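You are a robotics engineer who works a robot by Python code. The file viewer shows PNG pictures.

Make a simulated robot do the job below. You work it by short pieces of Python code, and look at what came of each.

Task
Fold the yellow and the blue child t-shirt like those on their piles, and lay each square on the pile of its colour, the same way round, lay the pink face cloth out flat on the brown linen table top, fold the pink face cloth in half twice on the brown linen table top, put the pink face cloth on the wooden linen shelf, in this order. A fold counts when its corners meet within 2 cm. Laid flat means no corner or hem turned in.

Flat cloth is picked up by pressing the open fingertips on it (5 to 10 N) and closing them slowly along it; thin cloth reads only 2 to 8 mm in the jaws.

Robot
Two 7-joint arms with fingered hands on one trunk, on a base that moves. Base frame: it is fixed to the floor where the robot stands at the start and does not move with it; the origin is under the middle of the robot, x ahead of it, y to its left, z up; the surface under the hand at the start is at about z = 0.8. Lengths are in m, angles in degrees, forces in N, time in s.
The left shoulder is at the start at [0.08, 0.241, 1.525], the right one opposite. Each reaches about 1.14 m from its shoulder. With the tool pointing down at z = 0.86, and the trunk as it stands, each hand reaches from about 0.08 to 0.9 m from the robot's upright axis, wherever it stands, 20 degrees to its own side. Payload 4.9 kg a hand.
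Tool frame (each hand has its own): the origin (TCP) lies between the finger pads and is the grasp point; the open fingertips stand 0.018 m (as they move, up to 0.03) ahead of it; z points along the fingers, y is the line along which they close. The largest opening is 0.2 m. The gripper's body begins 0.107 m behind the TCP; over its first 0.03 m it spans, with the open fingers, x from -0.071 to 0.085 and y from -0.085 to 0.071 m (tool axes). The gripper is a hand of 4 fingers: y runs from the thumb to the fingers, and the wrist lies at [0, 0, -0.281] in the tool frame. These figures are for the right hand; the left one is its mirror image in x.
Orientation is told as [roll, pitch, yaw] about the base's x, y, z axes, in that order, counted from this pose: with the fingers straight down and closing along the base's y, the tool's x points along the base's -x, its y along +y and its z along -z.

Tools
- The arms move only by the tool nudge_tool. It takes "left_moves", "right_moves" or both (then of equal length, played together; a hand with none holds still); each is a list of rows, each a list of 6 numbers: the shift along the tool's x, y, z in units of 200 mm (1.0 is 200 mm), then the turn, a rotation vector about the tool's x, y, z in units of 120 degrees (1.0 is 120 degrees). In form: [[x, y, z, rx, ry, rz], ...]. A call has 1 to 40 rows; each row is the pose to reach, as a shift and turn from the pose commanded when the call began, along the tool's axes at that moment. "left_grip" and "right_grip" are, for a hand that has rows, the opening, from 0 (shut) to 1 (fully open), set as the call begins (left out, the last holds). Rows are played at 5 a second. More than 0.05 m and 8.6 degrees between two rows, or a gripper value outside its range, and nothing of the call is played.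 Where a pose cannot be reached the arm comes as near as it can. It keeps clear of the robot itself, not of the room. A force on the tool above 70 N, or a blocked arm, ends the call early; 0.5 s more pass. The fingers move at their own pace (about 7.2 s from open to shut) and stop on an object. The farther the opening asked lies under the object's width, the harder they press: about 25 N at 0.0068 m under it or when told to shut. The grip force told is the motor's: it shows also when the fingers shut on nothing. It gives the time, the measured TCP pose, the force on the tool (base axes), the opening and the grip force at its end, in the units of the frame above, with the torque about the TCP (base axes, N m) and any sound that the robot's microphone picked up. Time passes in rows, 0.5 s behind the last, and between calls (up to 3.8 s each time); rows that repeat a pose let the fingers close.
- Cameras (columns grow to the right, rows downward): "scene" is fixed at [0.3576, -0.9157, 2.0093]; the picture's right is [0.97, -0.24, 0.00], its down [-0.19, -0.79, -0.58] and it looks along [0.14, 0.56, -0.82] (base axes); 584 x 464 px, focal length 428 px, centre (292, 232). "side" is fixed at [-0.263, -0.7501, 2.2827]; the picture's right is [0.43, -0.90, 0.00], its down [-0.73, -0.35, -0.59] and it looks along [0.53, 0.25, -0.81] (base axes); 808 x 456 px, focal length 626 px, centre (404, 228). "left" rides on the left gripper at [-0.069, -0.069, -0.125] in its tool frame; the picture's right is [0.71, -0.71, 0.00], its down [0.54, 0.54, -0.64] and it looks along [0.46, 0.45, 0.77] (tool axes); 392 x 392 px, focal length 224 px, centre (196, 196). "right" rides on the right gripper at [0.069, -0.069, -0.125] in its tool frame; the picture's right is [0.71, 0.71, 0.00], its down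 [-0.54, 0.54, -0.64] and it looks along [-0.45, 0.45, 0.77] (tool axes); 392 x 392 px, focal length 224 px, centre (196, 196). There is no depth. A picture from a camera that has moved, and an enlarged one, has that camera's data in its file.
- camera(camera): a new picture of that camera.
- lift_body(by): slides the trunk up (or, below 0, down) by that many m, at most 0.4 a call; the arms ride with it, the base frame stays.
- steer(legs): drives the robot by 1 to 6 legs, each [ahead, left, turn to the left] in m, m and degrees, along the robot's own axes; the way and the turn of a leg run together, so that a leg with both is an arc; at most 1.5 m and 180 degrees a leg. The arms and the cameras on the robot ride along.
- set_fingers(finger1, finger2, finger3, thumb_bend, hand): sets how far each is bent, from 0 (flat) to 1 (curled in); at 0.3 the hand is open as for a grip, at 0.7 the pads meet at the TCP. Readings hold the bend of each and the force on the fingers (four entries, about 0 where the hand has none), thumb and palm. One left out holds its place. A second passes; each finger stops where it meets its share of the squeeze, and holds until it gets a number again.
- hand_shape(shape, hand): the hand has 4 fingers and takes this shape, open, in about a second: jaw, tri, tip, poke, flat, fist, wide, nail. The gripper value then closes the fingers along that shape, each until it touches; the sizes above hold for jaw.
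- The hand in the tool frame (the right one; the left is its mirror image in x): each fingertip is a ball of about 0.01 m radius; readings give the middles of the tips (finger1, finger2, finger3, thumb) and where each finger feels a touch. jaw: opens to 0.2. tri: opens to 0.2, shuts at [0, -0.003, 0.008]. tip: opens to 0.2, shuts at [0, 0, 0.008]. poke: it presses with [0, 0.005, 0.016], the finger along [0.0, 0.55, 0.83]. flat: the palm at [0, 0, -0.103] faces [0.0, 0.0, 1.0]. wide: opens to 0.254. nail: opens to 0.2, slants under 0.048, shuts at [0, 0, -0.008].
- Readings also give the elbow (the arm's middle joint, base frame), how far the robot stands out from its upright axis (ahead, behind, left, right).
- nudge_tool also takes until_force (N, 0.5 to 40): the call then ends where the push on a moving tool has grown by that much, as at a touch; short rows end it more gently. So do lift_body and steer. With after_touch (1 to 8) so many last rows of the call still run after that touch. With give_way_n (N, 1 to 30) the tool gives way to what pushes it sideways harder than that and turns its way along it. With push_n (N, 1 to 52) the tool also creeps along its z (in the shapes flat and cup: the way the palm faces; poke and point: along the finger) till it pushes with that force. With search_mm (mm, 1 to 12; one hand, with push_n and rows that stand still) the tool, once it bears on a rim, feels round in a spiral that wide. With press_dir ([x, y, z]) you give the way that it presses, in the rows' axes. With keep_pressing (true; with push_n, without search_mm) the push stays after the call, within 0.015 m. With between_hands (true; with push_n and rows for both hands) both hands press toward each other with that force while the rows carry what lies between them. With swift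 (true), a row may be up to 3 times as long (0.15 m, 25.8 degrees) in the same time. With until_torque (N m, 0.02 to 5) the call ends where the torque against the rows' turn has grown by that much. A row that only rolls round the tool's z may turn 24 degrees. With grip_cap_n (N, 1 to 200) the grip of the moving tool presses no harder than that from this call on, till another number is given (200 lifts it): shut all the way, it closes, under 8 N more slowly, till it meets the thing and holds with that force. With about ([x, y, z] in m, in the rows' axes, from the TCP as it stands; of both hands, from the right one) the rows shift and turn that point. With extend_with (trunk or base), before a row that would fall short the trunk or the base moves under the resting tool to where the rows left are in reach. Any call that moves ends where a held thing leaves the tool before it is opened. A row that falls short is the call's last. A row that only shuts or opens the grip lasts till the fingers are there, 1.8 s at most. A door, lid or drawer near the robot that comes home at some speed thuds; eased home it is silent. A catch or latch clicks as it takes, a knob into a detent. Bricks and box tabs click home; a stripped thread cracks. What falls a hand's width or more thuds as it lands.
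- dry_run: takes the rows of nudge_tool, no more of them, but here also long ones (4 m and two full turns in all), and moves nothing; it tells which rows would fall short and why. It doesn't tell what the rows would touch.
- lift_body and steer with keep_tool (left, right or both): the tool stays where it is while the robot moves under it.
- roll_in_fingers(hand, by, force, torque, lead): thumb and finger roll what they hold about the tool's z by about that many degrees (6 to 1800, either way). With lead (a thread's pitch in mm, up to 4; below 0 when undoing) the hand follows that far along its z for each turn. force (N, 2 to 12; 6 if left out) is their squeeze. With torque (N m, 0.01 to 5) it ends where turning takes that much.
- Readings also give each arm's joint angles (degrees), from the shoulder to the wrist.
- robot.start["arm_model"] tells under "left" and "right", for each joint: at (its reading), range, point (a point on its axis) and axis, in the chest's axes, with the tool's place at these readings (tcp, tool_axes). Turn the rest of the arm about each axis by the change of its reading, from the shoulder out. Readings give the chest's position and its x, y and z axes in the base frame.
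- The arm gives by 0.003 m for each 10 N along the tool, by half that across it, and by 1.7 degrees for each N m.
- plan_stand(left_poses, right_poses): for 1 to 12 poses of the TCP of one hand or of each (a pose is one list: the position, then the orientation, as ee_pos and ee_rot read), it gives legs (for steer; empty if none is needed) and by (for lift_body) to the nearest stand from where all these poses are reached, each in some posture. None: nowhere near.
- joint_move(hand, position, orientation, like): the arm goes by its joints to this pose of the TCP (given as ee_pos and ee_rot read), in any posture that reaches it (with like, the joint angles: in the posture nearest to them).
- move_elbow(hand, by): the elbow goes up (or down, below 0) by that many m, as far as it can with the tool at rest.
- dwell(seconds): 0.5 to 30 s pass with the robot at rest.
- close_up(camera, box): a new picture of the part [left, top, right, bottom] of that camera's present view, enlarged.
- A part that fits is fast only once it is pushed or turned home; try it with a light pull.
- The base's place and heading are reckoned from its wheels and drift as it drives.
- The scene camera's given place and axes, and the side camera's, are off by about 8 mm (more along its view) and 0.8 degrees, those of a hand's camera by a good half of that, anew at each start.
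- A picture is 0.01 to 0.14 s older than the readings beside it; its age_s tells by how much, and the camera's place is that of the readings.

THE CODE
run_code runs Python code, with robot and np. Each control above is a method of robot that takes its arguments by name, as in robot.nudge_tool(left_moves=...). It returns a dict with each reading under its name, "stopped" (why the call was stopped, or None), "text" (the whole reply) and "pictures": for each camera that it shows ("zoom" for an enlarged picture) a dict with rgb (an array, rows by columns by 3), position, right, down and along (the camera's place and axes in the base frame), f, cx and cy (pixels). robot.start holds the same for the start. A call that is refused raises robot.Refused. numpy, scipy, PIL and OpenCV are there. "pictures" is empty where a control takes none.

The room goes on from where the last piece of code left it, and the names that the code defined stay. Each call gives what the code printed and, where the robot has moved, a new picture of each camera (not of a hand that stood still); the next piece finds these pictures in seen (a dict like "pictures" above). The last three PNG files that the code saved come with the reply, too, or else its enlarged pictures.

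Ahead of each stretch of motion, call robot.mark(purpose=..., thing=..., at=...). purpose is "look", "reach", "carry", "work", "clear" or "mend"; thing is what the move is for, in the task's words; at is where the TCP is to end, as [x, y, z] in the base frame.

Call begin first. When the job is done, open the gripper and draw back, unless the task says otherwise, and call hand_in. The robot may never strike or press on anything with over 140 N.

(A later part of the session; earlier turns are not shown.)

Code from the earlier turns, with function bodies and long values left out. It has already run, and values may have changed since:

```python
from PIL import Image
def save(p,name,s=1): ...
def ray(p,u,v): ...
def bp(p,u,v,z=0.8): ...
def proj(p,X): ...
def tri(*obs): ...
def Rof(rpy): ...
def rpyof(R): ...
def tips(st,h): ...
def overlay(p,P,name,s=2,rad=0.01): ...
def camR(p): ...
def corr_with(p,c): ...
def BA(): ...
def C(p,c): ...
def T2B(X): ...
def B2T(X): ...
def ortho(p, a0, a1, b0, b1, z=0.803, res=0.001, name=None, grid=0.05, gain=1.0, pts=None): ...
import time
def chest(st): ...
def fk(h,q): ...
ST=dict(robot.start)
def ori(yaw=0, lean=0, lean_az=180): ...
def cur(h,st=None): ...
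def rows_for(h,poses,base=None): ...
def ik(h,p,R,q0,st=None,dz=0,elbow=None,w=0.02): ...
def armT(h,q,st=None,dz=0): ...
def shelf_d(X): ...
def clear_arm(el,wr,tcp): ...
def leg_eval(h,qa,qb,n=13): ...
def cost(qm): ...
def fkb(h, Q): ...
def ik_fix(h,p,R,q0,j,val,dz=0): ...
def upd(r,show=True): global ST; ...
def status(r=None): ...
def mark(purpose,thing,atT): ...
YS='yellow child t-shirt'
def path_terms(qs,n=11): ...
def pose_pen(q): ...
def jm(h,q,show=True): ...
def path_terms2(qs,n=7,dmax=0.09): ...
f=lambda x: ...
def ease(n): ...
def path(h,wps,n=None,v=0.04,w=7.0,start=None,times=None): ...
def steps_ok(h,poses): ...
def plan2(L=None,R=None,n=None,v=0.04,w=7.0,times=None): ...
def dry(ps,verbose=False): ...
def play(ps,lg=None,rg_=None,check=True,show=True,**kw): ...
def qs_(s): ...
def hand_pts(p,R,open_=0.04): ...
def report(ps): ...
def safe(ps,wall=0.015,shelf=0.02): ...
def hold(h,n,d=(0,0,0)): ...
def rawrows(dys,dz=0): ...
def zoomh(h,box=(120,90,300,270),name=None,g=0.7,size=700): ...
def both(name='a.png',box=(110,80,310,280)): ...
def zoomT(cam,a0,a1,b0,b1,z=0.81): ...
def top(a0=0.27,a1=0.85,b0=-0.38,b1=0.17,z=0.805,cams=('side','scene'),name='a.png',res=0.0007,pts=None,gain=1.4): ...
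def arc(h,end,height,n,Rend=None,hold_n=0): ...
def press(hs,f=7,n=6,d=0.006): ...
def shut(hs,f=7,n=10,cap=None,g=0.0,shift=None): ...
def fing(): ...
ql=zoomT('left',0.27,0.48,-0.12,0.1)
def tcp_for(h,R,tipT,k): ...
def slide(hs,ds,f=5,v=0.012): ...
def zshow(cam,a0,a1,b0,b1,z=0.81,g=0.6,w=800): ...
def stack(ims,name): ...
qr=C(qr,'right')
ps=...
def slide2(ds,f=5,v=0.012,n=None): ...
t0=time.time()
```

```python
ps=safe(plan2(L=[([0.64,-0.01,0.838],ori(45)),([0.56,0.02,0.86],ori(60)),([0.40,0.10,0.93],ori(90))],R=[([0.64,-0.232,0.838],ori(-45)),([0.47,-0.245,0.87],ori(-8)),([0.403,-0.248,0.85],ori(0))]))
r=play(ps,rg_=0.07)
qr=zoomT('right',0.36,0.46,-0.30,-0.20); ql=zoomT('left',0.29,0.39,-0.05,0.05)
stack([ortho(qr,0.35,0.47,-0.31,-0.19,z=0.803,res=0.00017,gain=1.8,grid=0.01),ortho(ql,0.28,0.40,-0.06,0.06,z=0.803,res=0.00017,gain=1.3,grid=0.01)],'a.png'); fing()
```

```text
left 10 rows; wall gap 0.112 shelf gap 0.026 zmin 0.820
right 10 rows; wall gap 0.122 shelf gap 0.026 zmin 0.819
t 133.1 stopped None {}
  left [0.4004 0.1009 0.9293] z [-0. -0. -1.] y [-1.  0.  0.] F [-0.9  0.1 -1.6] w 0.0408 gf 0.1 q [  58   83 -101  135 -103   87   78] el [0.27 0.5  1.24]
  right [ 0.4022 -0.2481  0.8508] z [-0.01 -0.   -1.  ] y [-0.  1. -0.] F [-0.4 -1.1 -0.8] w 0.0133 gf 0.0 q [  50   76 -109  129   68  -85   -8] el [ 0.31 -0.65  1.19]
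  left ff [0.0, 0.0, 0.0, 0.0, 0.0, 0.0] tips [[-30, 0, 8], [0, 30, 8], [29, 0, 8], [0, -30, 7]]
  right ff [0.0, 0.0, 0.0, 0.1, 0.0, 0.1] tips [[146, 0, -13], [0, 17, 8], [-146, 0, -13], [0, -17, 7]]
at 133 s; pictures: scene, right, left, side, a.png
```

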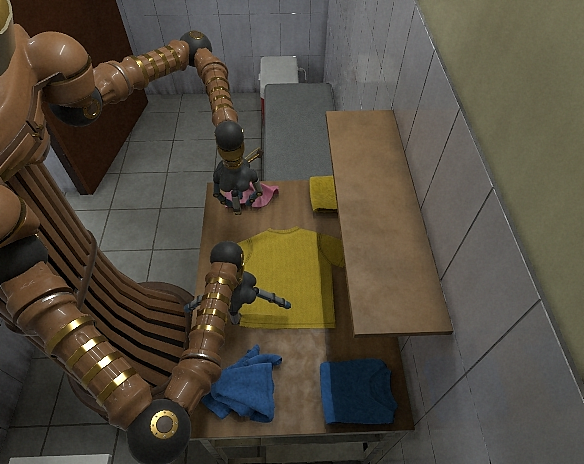

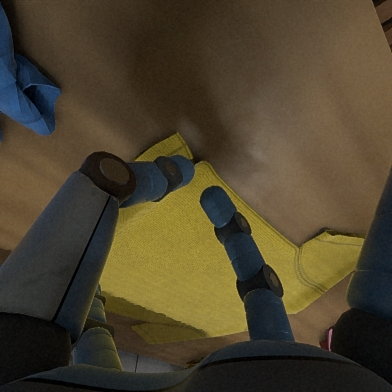

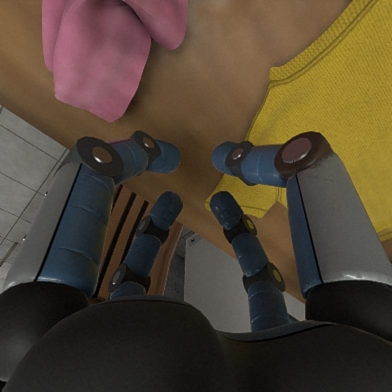

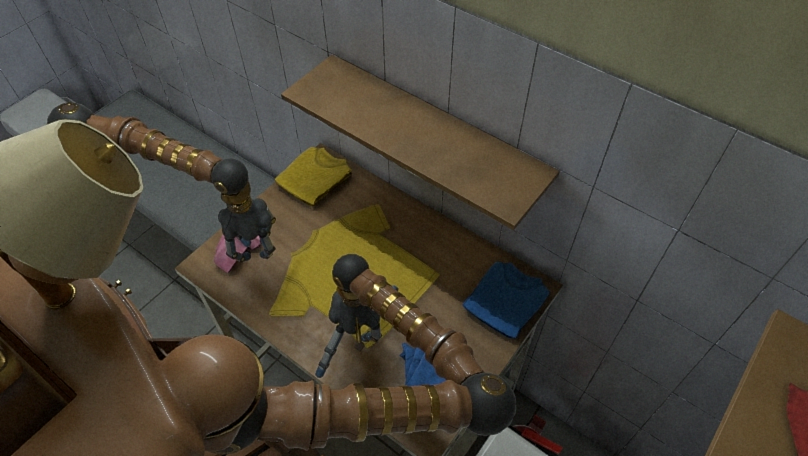

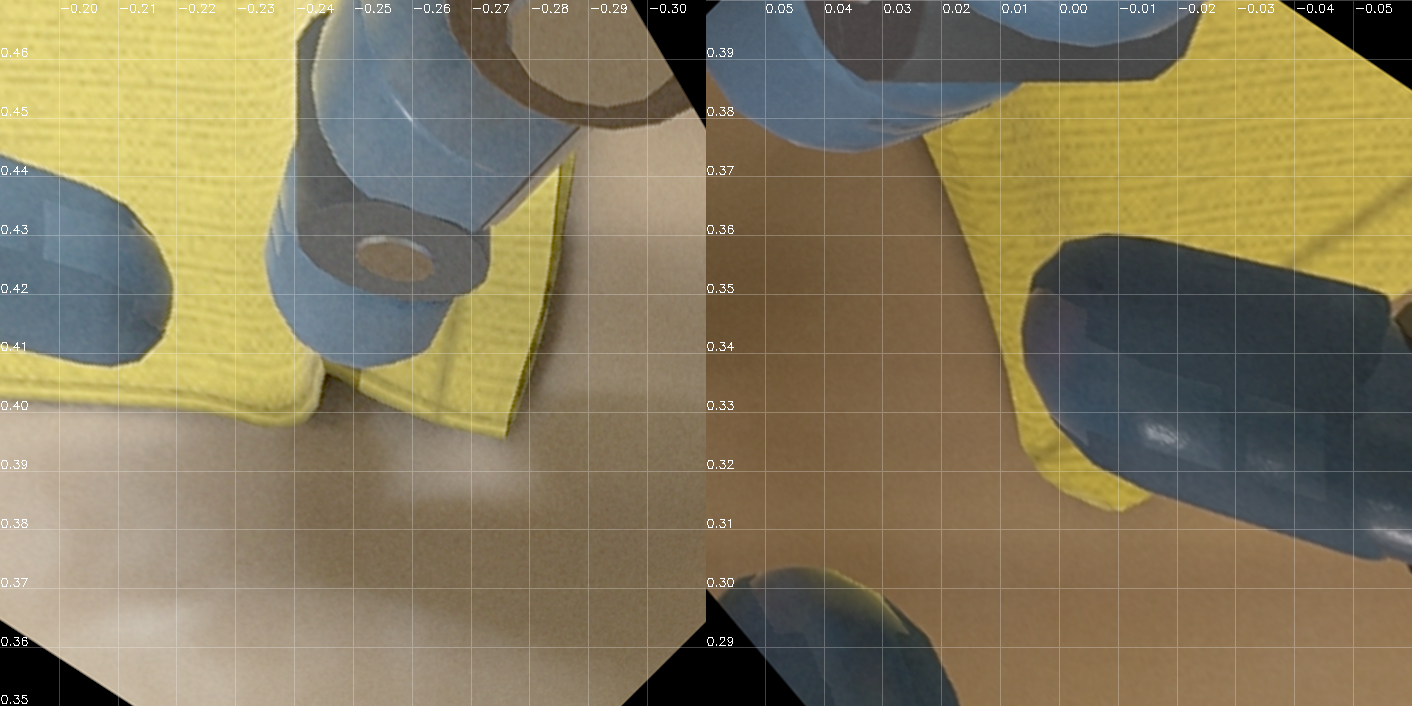

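```python
r=play(safe(plan2(R=[([0.403,-0.251,0.828],ori(0))],v=0.015)),show=False)
r=press(['right'],f=14,n=8); print(ST.get('right_touch'),r.get('right_touch')); im0=zoomh('right',(120,100,270,250),g=0.5)[0]
r=upd(robot.nudge_tool(right_moves=rawrows([-0.002,-0.005,-0.008,-0.011,-0.013,-0.013,-0.013]),right_grip=0.2,push_n=14)); fing()
stack([im0,zoomh('right',(120,100,270,250),g=0.5)[0]],'a.png')
```

```text
right 2 rows; wall gap 0.314 shelf gap 0.235 zmin 0.810
t 136.1 stopped None {}
  left [0.4001 0.1015 0.9288] z [-0.01 -0.   -1.  ] y [-1.    0.    0.01] F [ 0.2  0.  -1.4] w 0.0408 gf 0.0 q [  58   83 -101  135 -103   88   77] el [0.27 0.5  1.24]
  right [ 0.4029 -0.2511  0.8197] z [ 0.   -0.01 -1.  ] y [ 0.    1.   -0.01] F [-0.6 -1.8 14.9] w 0.014 gf 0.0 q [  51   75 -112  128   64  -83   -8] el [ 0.3  -0.65  1.17]
[None, None, None, [0.0011, -0.046, 0.0191]] None
t 138.0 stopped None {}
  left [0.3999 0.1015 0.9291] z [-0.01 -0.   -1.  ] y [-1.    0.    0.01] F [ 0.1 -0.2 -1.9] w 0.0408 gf 0.0 q [  58   83 -101  135 -103   88   77] el [0.27 0.49 1.24]
  right [ 0.4026 -0.2626  0.8163] z [-0.  0. -1.] y [-0.  1.  0.] F [-3.2  4.7 13.6] w 0.0419 gf 6.5 q [  52   75 -113  128   64  -82  -10] el [ 0.29 -0.66  1.17]
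  left ff [0.0, 0.0, 0.0, 0.0, 0.1, 0.1] tips [[-30, 0, 8], [0, 30, 8], [29, 0, 8], [0, -30, 7]]
  right ff [0.1, 0.0, 0.0, 0.0, 0.0, 0.0] tips [[122, 0, 2], [0, 23, 3], [-122, 0, 4], [0, -22, 3]]
at 138 s; pictures: scene, right, side, a.png
```

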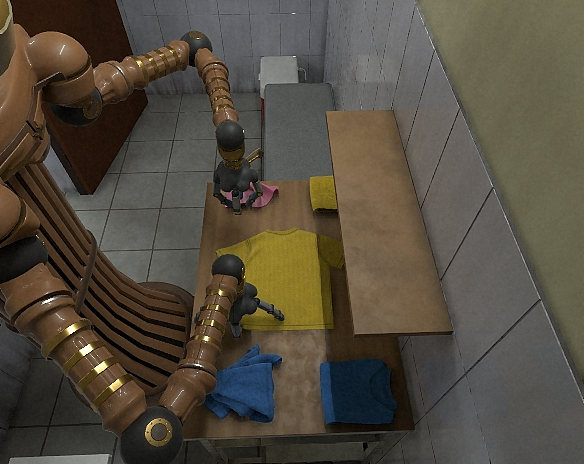

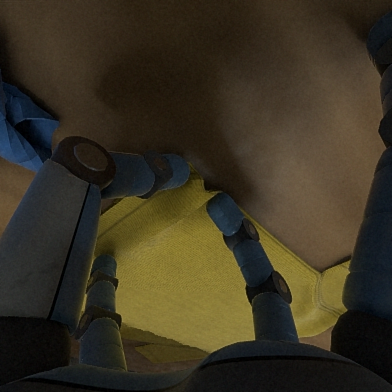

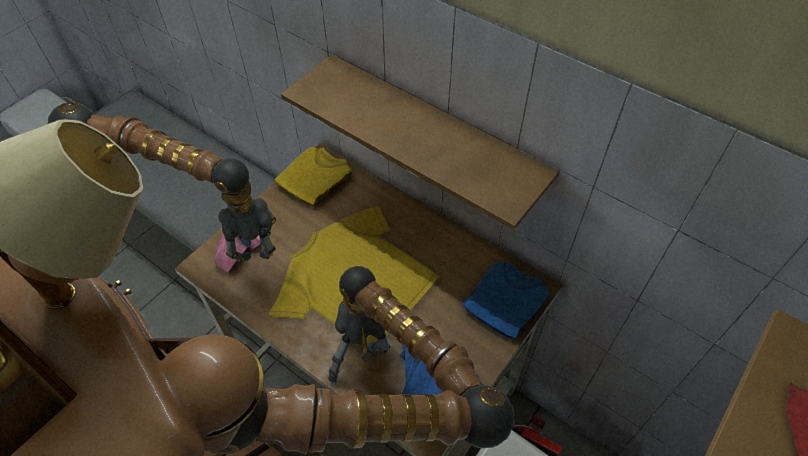

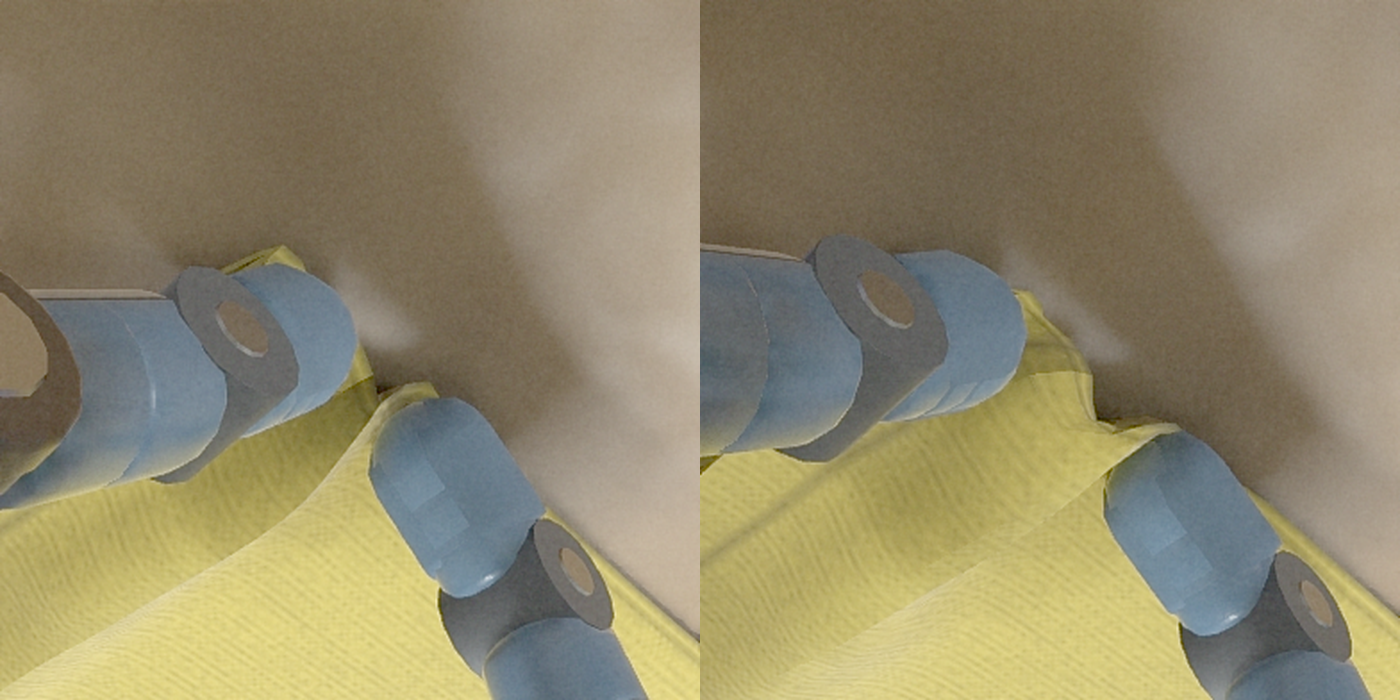

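```python
mark('mend',YS,[0.407,-0.249,0.835])
r=play({'right':path('right',[([0.403,-0.262,0.838],ori(0)),([0.408,-0.249,0.84],ori(0)),([0.408,-0.249,0.8225],ori(0))],n=10)},rg_=0.13); fing()
r=shut(['right'],f=0,n=9,cap=7); fing()
stack([zoomh('right',(120,100,270,250),g=0.5)[0],zshow('side',0.37,0.46,-0.30,-0.20)[0]],'a.png')
```

```text
t 139.2 stopped stopped in row 5 (right hand): the held thing left the tool; the commanded pose is now the measured one {}
  left [0.4002 0.1011 0.9292] z [-0.01  0.   -1.  ] y [-1.    0.    0.01] F [-0.1  0.1 -1.6] w 0.0408 gf 0.0 q [  58   83 -101  135 -103   88   78] el [0.27 0.5  1.24]
  right [ 0.4028 -0.2634  0.833 ] z [-0. -0. -1.] y [-0.  1. -0.] F [-1.6  1.  -1.5] w 0.0328 gf 2.1 q [  52   76 -111  129   66  -83  -10] el [ 0.29 -0.66  1.18]
  left ff [0.0, 0.1, 0.0, 0.0, 0.0, 0.0] tips [[-30, 0, 8], [0, 30, 8], [29, 0, 8], [0, -30, 7]]
  right ff [0.0, 0.0, 0.1, 0.0, 0.0, 0.1] tips [[140, 0, -8], [0, 23, 7], [-139, 0, -8], [0, -25, 8]]
t 142.6 stopped None {}
  left [0.4002 0.1011 0.9291] z [-0.01  0.   -1.  ] y [-1.    0.    0.01] F [-0.1  0.1 -1.6] w 0.0408 gf 0.1 q [  58   83 -101  135 -103   88   78] el [0.27 0.5  1.24]
  right [ 0.4028 -0.2633  0.8333] z [-0. -0. -1.] y [-0.  1. -0.] F [-1.3  0.9 -1.6] w 0.0 gf 7.4 q [  52   76 -111  129   66  -84  -10] el [ 0.29 -0.66  1.18]
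  left ff [0.0, 0.0, 0.0, 0.1, 0.0, 0.0] tips [[-30, 0, 8], [0, 30, 8], [29, 0, 8], [0, -30, 7]]
  right ff [0.0, 0.1, 0.0, 0.0, 0.0, 0.1] tips [[116, 0, 6], [0, 7, 12], [-115, 1, 6], [1, -8, 11]]
at 143 s; pictures: scene, right, side, a.png
```

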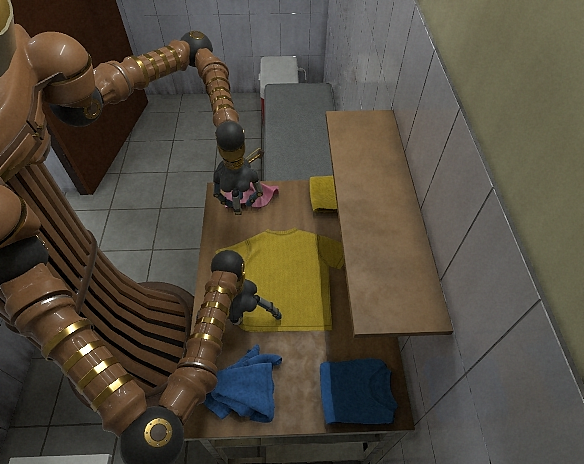

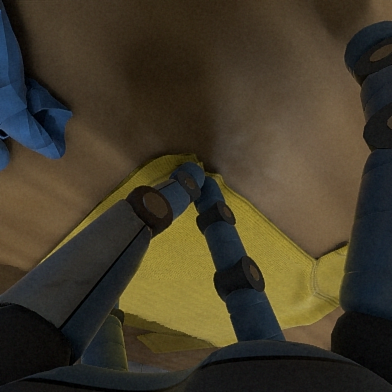

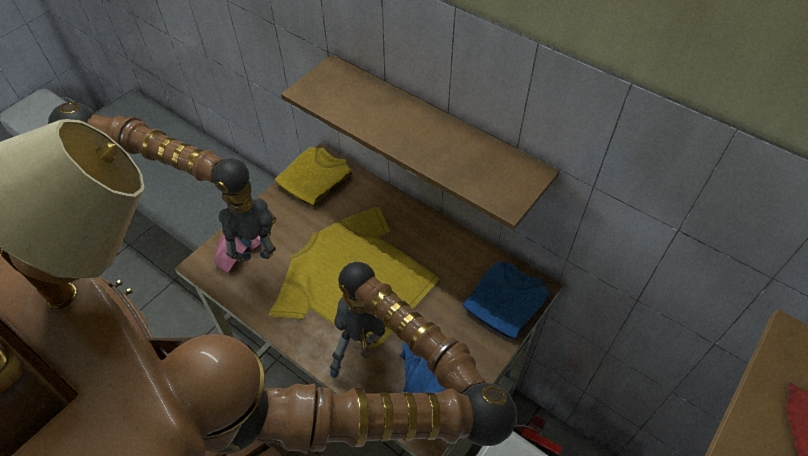

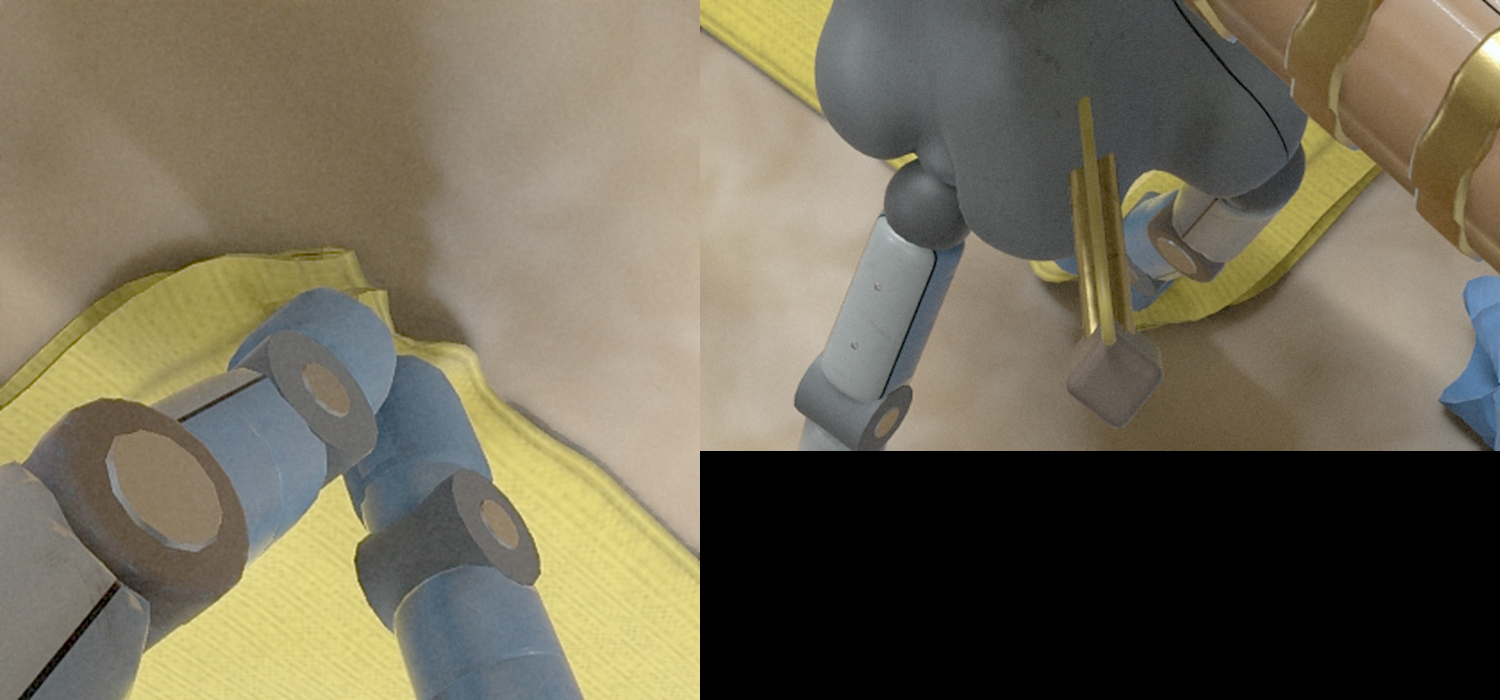

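```python
_play=play
def play(*a,**k):
    r=_play(*a,**k)
    if r['stopped'] and not k.get('until_force'): raise RuntimeError('stopped: '+r['stopped'])
    return r
r=play({'right':path('right',[([0.408,-0.25,0.845],ori(0))],n=5)},rg_=0.16); fing()
qr=zoomT('right',0.36,0.46,-0.30,-0.20)
stack([ortho(qr,0.35,0.47,-0.31,-0.19,z=0.803,res=0.00017,gain=1.8,grid=0.01),zoomh('right',(120,100,270,250),g=0.5)[0]],'a.png')
```

```text
t 144.0 stopped None {}
  left [0.4001 0.1012 0.929 ] z [-0.01  0.   -1.  ] y [-1.    0.    0.01] F [-0.   0.2 -1.6] w 0.0408 gf 0.0 q [  58   83 -101  135 -103   88   78] el [0.27 0.5  1.24]
  right [ 0.408  -0.2503  0.8449] z [-0. -0. -1.] y [-0.  1. -0.] F [-3.5  0.4 -0.2] w 0.0311 gf 0.0 q [  50   76 -109  129   67  -85   -8] el [ 0.31 -0.65  1.18]
  left ff [0.1, 0.0, 0.0, 0.0, 0.1, 0.0] tips [[-30, 0, 8], [0, 30, 8], [29, 0, 8], [0, -30, 7]]
  right ff [0.0, 0.0, 0.0, 0.1, 0.0, 0.0] tips [[147, 0, -13], [0, 26, 8], [-146, 0, -13], [0, -26, 8]]
at 144 s; pictures: scene, right, side, a.png
```

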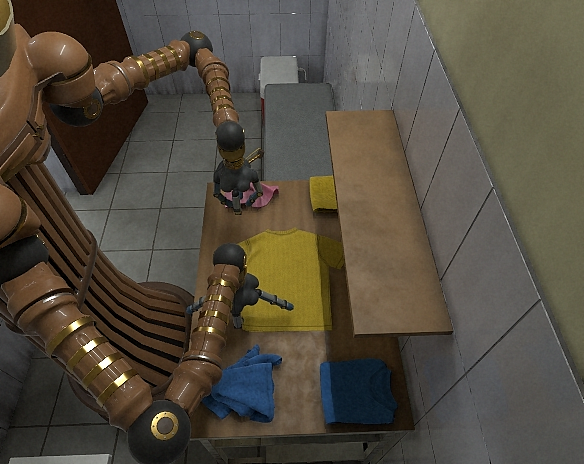

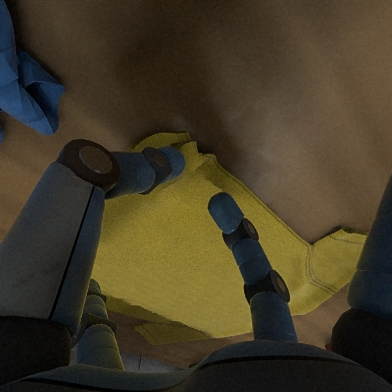

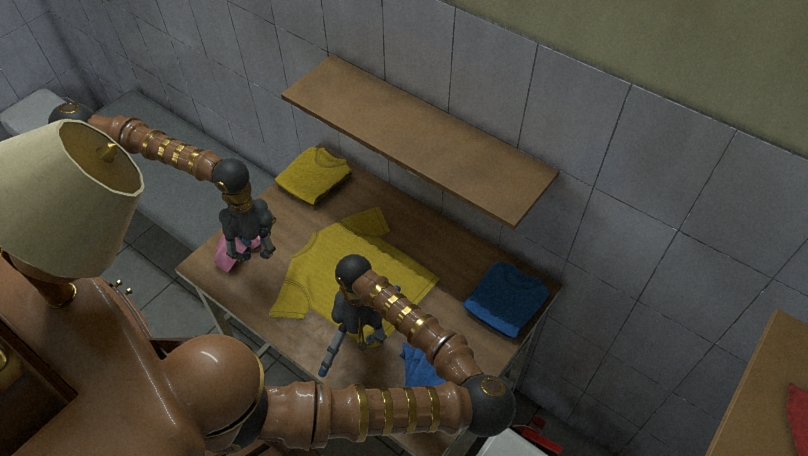

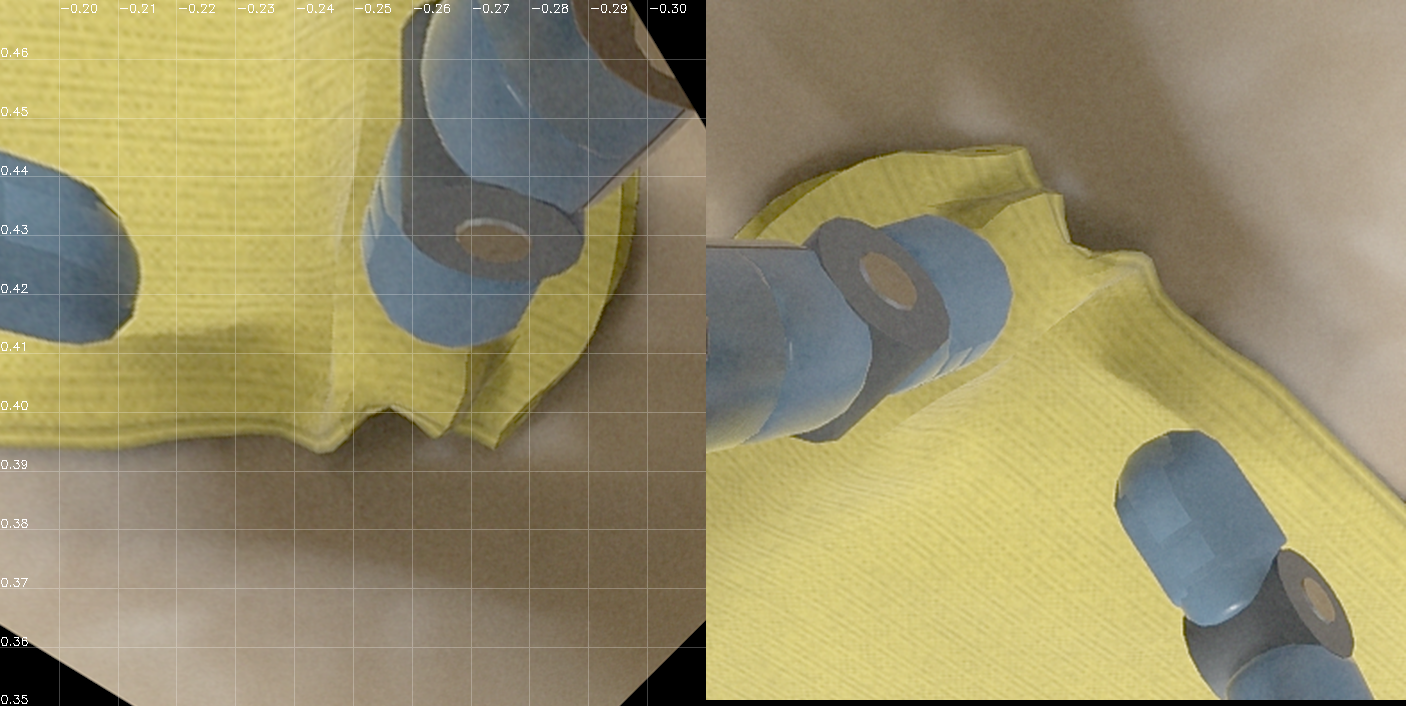

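```python
mark('mend',YS,[0.44,-0.255,0.82])
Rr=ori(-90,2,90)
r=play(safe(plan2(R=[([0.44,-0.255,0.87],ori(-70)),([0.443,-0.258,0.828],Rr)])),rg_=0.32,show=False)
r=press(['right'],f=6,n=6)
r=shut(['right'],f=6,n=14,cap=7); fing()
p,R=cur('right')
r=play({'right':path('right',[([0.43,-0.26,0.838],ori(-90))],n=5)},check=False); fing()
stack([zoomh('right',(100,70,290,260),g=0.5)[0],zshow('side',0.37,0.46,-0.30,-0.20)[0]],'a.png')
```

```text
right 16 rows; wall gap 0.305 shelf gap 0.194 zmin 0.810
t 149.3 stopped None {}
  left [0.4    0.1014 0.929 ] z [-0.01 -0.   -1.  ] y [-1.    0.    0.01] F [-0.3  0.6 -1.5] w 0.0408 gf 0.0 q [  58   83 -101  135 -103   88   77] el [0.27 0.5  1.24]
  right [ 0.4429 -0.2576  0.8205] z [ 0.   -0.04 -1.  ] y [1. 0. 0.] F [-1.2 -2.8  6.1] w 0.0644 gf 0.0 q [  53   62 -102  122   59  -97   71] el [ 0.27 -0.63  1.08]
t 155.5 stopped None {}
  left [0.4    0.1013 0.9291] z [-0.01 -0.   -1.  ] y [-1.    0.    0.01] F [-0.3  0.6 -1.6] w 0.0408 gf 0.1 q [  58   83 -101  135 -103   88   77] el [0.27 0.5  1.24]
  right [ 0.4428 -0.2573  0.821 ] z [ 0.   -0.04 -1.  ] y [1.   0.01 0.  ] F [-3.3 -1.6  6.1] w 0.0049 gf 7.2 q [  53   62 -102  122   59  -97   71] el [ 0.27 -0.63  1.08]
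  left ff [0.0, 0.0, 0.0, 0.0, 0.0, 0.1] tips [[-30, 0, 8], [0, 30, 8], [29, 0, 8], [0, -30, 7]]
  right ff [0.1, 0.0, 0.1, 0.0, 0.0, 0.0] tips [[117, 0, 5], [-2, 3, 8], [-117, 0, 5], [-1, -19, 8]]
t 157.0 stopped None {}
  left [0.4001 0.1012 0.9291] z [-0.01 -0.   -1.  ] y [-1.    0.    0.01] F [-0.3  1.  -1.8] w 0.0408 gf 0.2 q [  58   83 -101  135 -103   88   78] el [0.27 0.5  1.24]
  right [ 0.4301 -0.2606  0.8353] z [-0.  0. -1.] y [ 1.   -0.01 -0.  ] F [ 0.1  0.  -0.6] w 0.0049 gf 6.9 q [  55   61 -101  125   60  -98   71] el [ 0.26 -0.64  1.08]
  left ff [0.0, 0.0, 0.0, 0.0, 0.1, 0.0] tips [[-30, 0, 8], [0, 30, 8], [29, 0, 8], [0, -30, 7]]
  right ff [0.1, 0.0, 0.0, 0.1, 0.0, 0.1] tips [[116, 0, 6], [-2, 3, 8], [-116, 0, 6], [-1, -19, 8]]
at 157 s; pictures: scene, right, side, a.png
```

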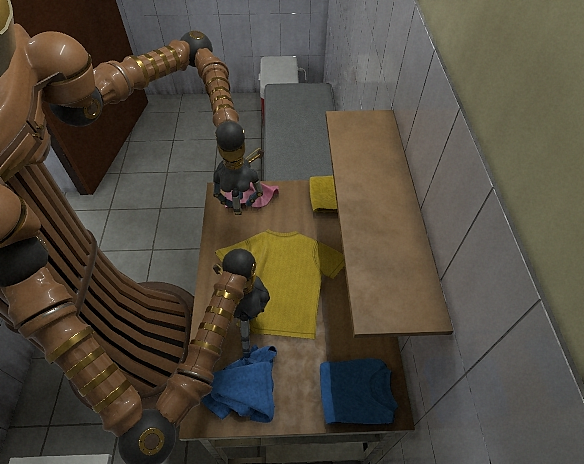

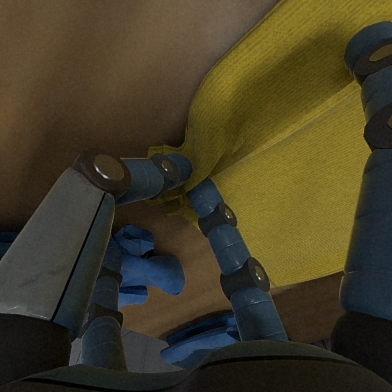

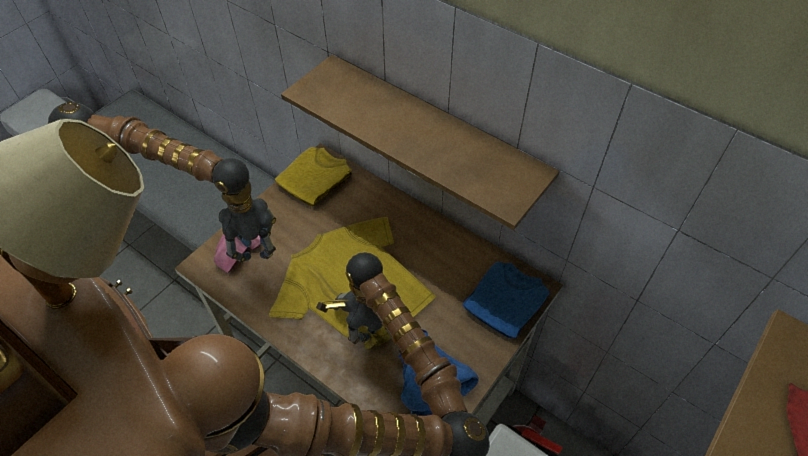

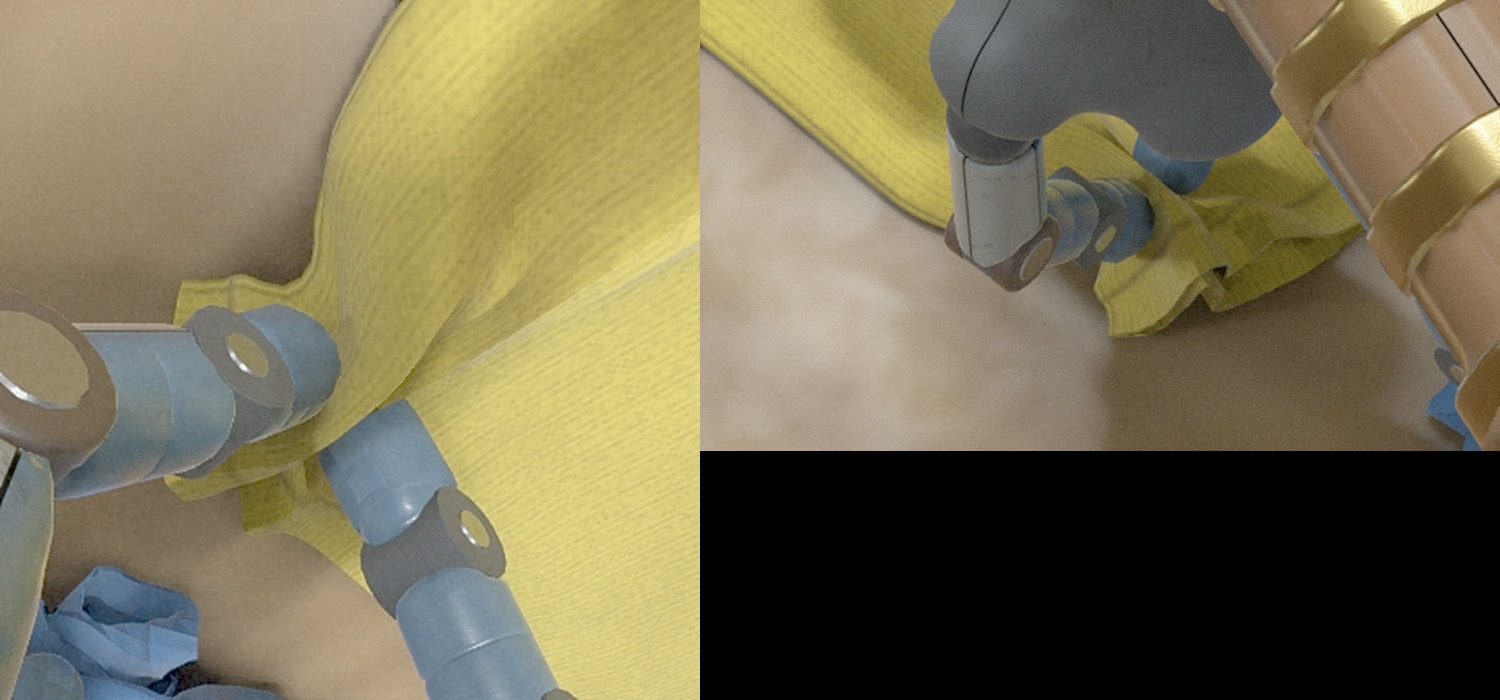

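```python
mark('mend',YS,[0.42,-0.26,0.89])
def peel(h,steps,d=0.005,cap=None,fmax=35):
    fm=0
    for i in range(steps):
        kw={'grip_cap_n':cap} if cap else {}
        r=upd(robot.nudge_tool(**{h+'_moves':[[0,0,-d/2/0.2,0,0,0],[0,0,-d/0.2,0,0,0]]},**kw),False)
        F_=B2T(ST[h+'_wrist_force']); f=np.linalg.norm(F_); print(cur(h)[0].round(4),F_.round(1),ST[h+'_gripper_width'],ST[h+'_finger_force'],r['stopped'])
        if r['stopped'] or f>fmax or (fm>8 and f<0.5*fm): break
        fm=max(fm,f)
peel('right',10,0.006,cap=30)
fing(); stack([zoomh('right',(100,70,290,260),g=0.5)[0],zshow('side',0.37,0.46,-0.30,-0.20)[0]],'a.png')
```

```text
[ 0.4295 -0.2612  0.8412] [-0.5 -0.1 -0.5] 0.0056 25.2 None
[ 0.4296 -0.2613  0.8461] [-2.5  0.6 -2.5] 0.0056 25.2 None
[ 0.4289 -0.2613  0.8512] [-5.3  1.8 -6.2] 0.0056 25.2 None
[ 0.4278 -0.2608  0.8557] [ -5.7   1.8 -11.5] 0.0055 25.1 None
[ 0.4276 -0.2607  0.8594] [ -7.5   2.2 -17.2] 0.0048 25.3 None
[ 0.4278 -0.2609  0.8648] [ -6.9   2.1 -19.7] 0.0044 25.1 None
[ 0.4289 -0.2613  0.873 ] [ -4.1   1.8 -13.5] 0.0044 24.7 None
[ 0.4286 -0.2613  0.8768] [ -6.    1.7 -19.6] 0.0044 25.2 None
[ 0.4289 -0.2615  0.8846] [ -5.1   0.5 -13. ] 0.0043 25.2 None
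[ 0.4283 -0.2616  0.8893] [ -6.3  -0.2 -18.3] 0.0042 25.2 None
  left ff [0.1, 0.1, 0.0, 0.1, 0.0, 0.0] tips [[-30, 0, 8], [0, 30, 8], [29, 0, 8], [0, -30, 7]]
  right ff [0.0, 0.0, 0.0, 0.0, 0.1, 0.1] tips [[116, 0, 6], [2, -5, 5], [-116, 0, 6], [0, -24, 10]]
at 165 s; pictures: scene, right, side, a.png
```

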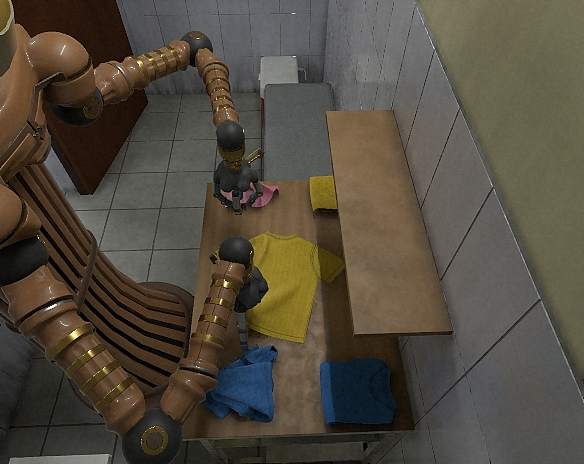

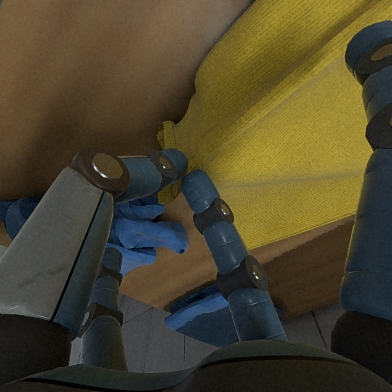

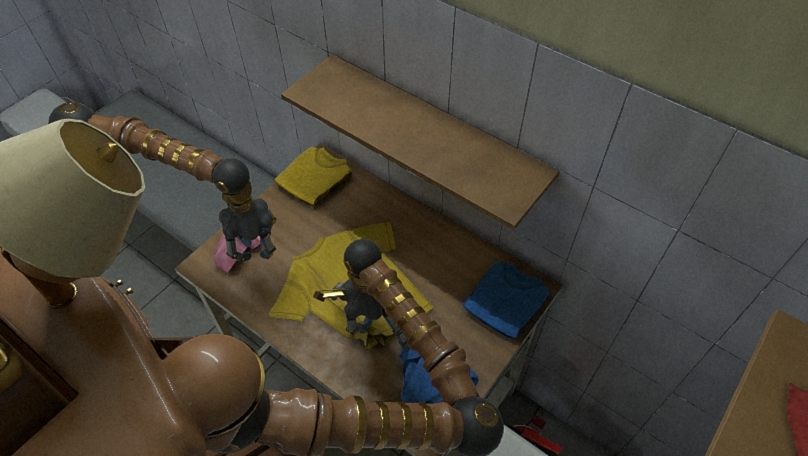

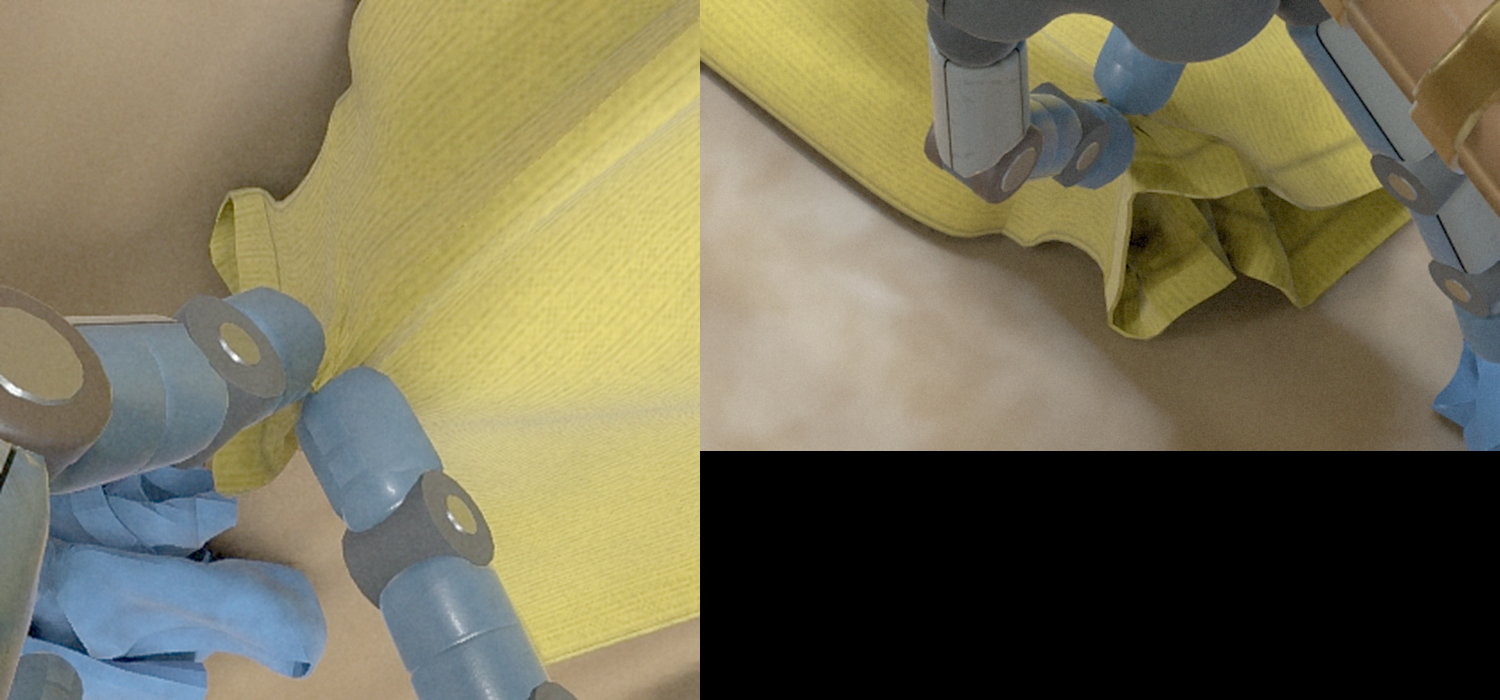

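```python
a,qb=zshow('side',0.385,0.44,-0.29,-0.22,z=0.82,g=0.45,w=1000); b,qd=zshow('scene',0.37,0.46,-0.29,-0.22,z=0.82,g=0.45,w=900)
Image.fromarray(a).save('a.png'); Image.fromarray(b).save('b.png')
im,qr=zoomh('right',(140,70,220,150),g=0.45,size=800); Image.fromarray(im).save('c.png'); qr=C(qr,'right')
```

```text
at 166 s; pictures: a.png, b.png, c.png
```

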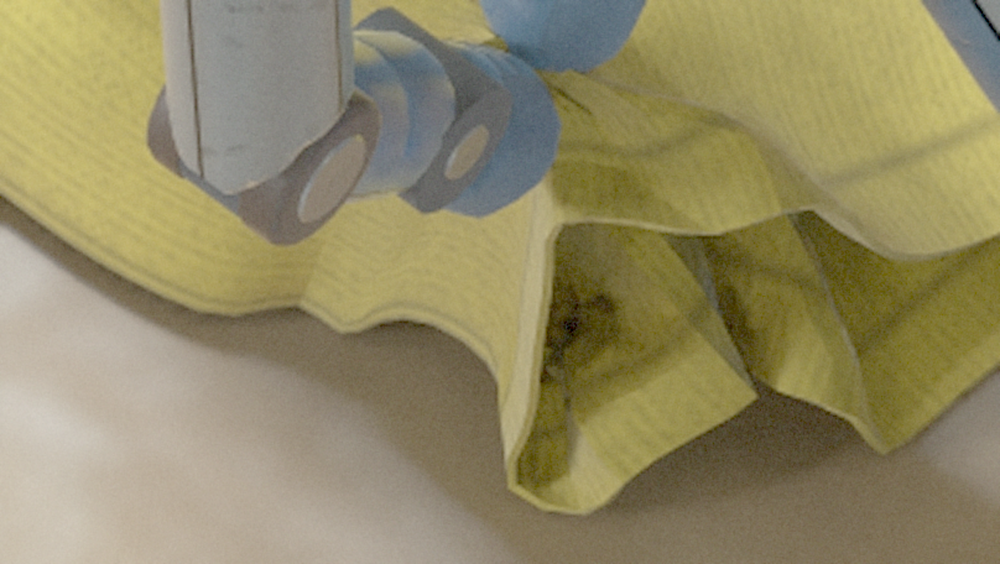

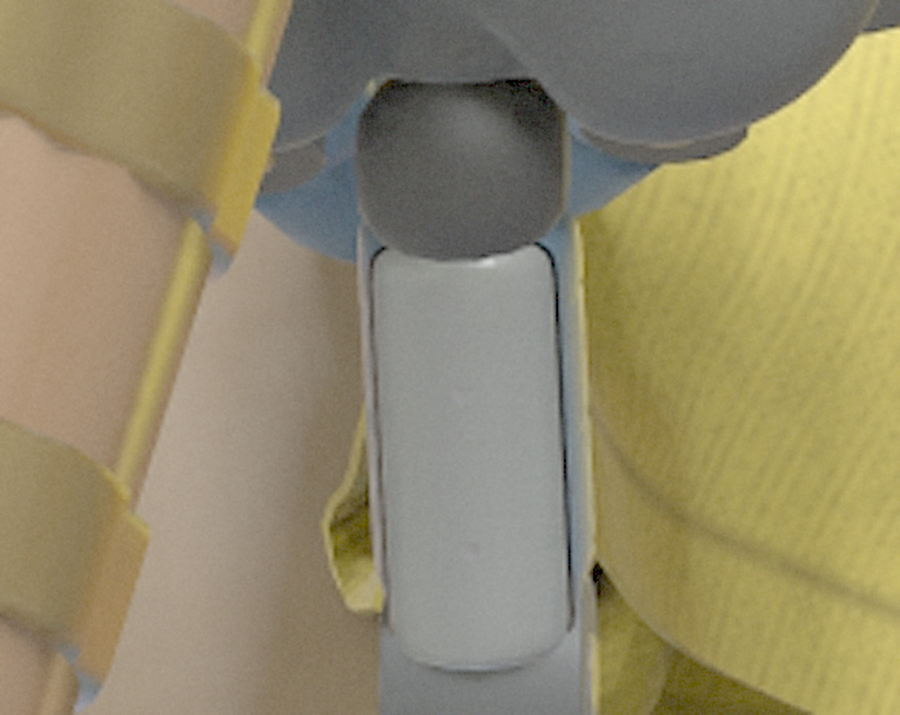

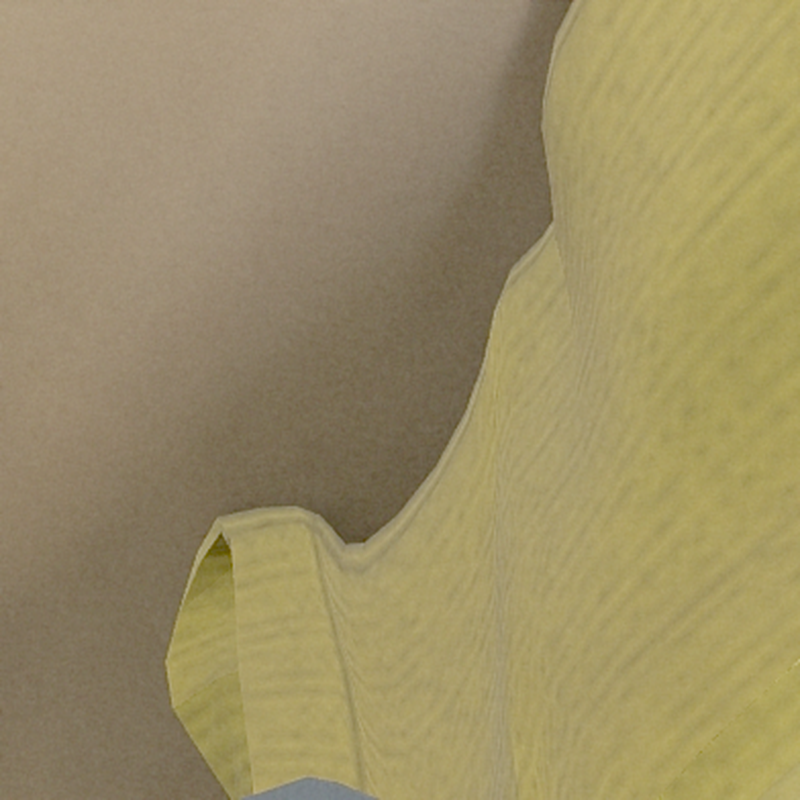

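```python
sr=392/800; ss=808/1000
for n,a,b in (('corner',(222,518),(512,485)),('notch',(358,545),(495,365)),('kink',(512,270),(348,330)),('k2',(553,220),(300,305)),('bulge',(545,110),(215,315)),('low hem',(168,665),(585,512))):
    X,e=tri((qr,a[0]*sr,a[1]*sr),(qb,b[0]*ss,b[1]*ss)); print(n,B2T(X).round(4),e)
for z in (0.79,0.8,0.81,0.82): print(z,B2T(bp(qb,572*ss,325*ss,z)).round(4))
p,R=cur('right'); F_=B2T(ST['right_wrist_force']); tip=p+R@np.array([0,-0.014,0.008]); print(tip, tip+F_*(0.8-tip[2])/F_[2])
```

```text
corner [ 0.3926 -0.2696  0.8099] [0.0009, 0.0009]
notch [ 0.4016 -0.2597  0.8191] [0.0012, 0.0012]
kink [ 0.3973 -0.236   0.808 ] [0.0011, 0.0011]
k2 [ 0.3957 -0.2298  0.8116] [0.0004, 0.0004]
bulge [ 0.3876 -0.2233  0.8154] [0.001, 0.001]
low hem [ 0.3956 -0.2818  0.8144] [0.0007, 0.0007]
0.79 [ 0.4239 -0.2539  0.79  ]
0.8 [ 0.4204 -0.2575  0.8   ]
0.81 [ 0.4169 -0.2611  0.81  ]
0.82 [ 0.4134 -0.2647  0.82  ]
[ 0.4143204  -0.26145858  0.88134893] [ 0.38634357 -0.26235701  0.8       ]
at 166 s; pictures: none, as the robot has not moved
```

```python
r=play({'right':path('right',[([0.428,-0.26,0.865],ori(-90))],n=4)},check=False,grip_cap_n=7)
a,q=zshow('scene',0.24,0.42,-0.66,-0.55,z=0.78,g=0.5,w=900); b,q2=zshow('side',0.24,0.30,0.1,0.34,z=0.76,g=0.5,w=900); c_,q3=zshow('side',0.24,0.32,-0.62,-0.45,z=0.76,g=0.5,w=900)
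Image.fromarray(a).save('a.png'); stack([b,c_],'b.png')
```

```text
t 166.8 stopped None {}
  left [0.4002 0.1011 0.9287] z [-0.01 -0.   -1.  ] y [-1.    0.    0.01] F [-0.1  1.  -1.3] w 0.0408 gf 0.1 q [  58   83 -101  135 -103   88   78] el [0.27 0.5  1.24]
  right [ 0.4302 -0.2605  0.8705] z [ 0.01 -0.   -1.  ] y [ 1.   -0.    0.01] F [-0.3 -0.7  1.3] w 0.0034 gf 7.5 q [  54   66 -100  127   65  -97   74] el [ 0.27 -0.65  1.12]
at 167 s; pictures: scene, right, side, a.png, b.png
```

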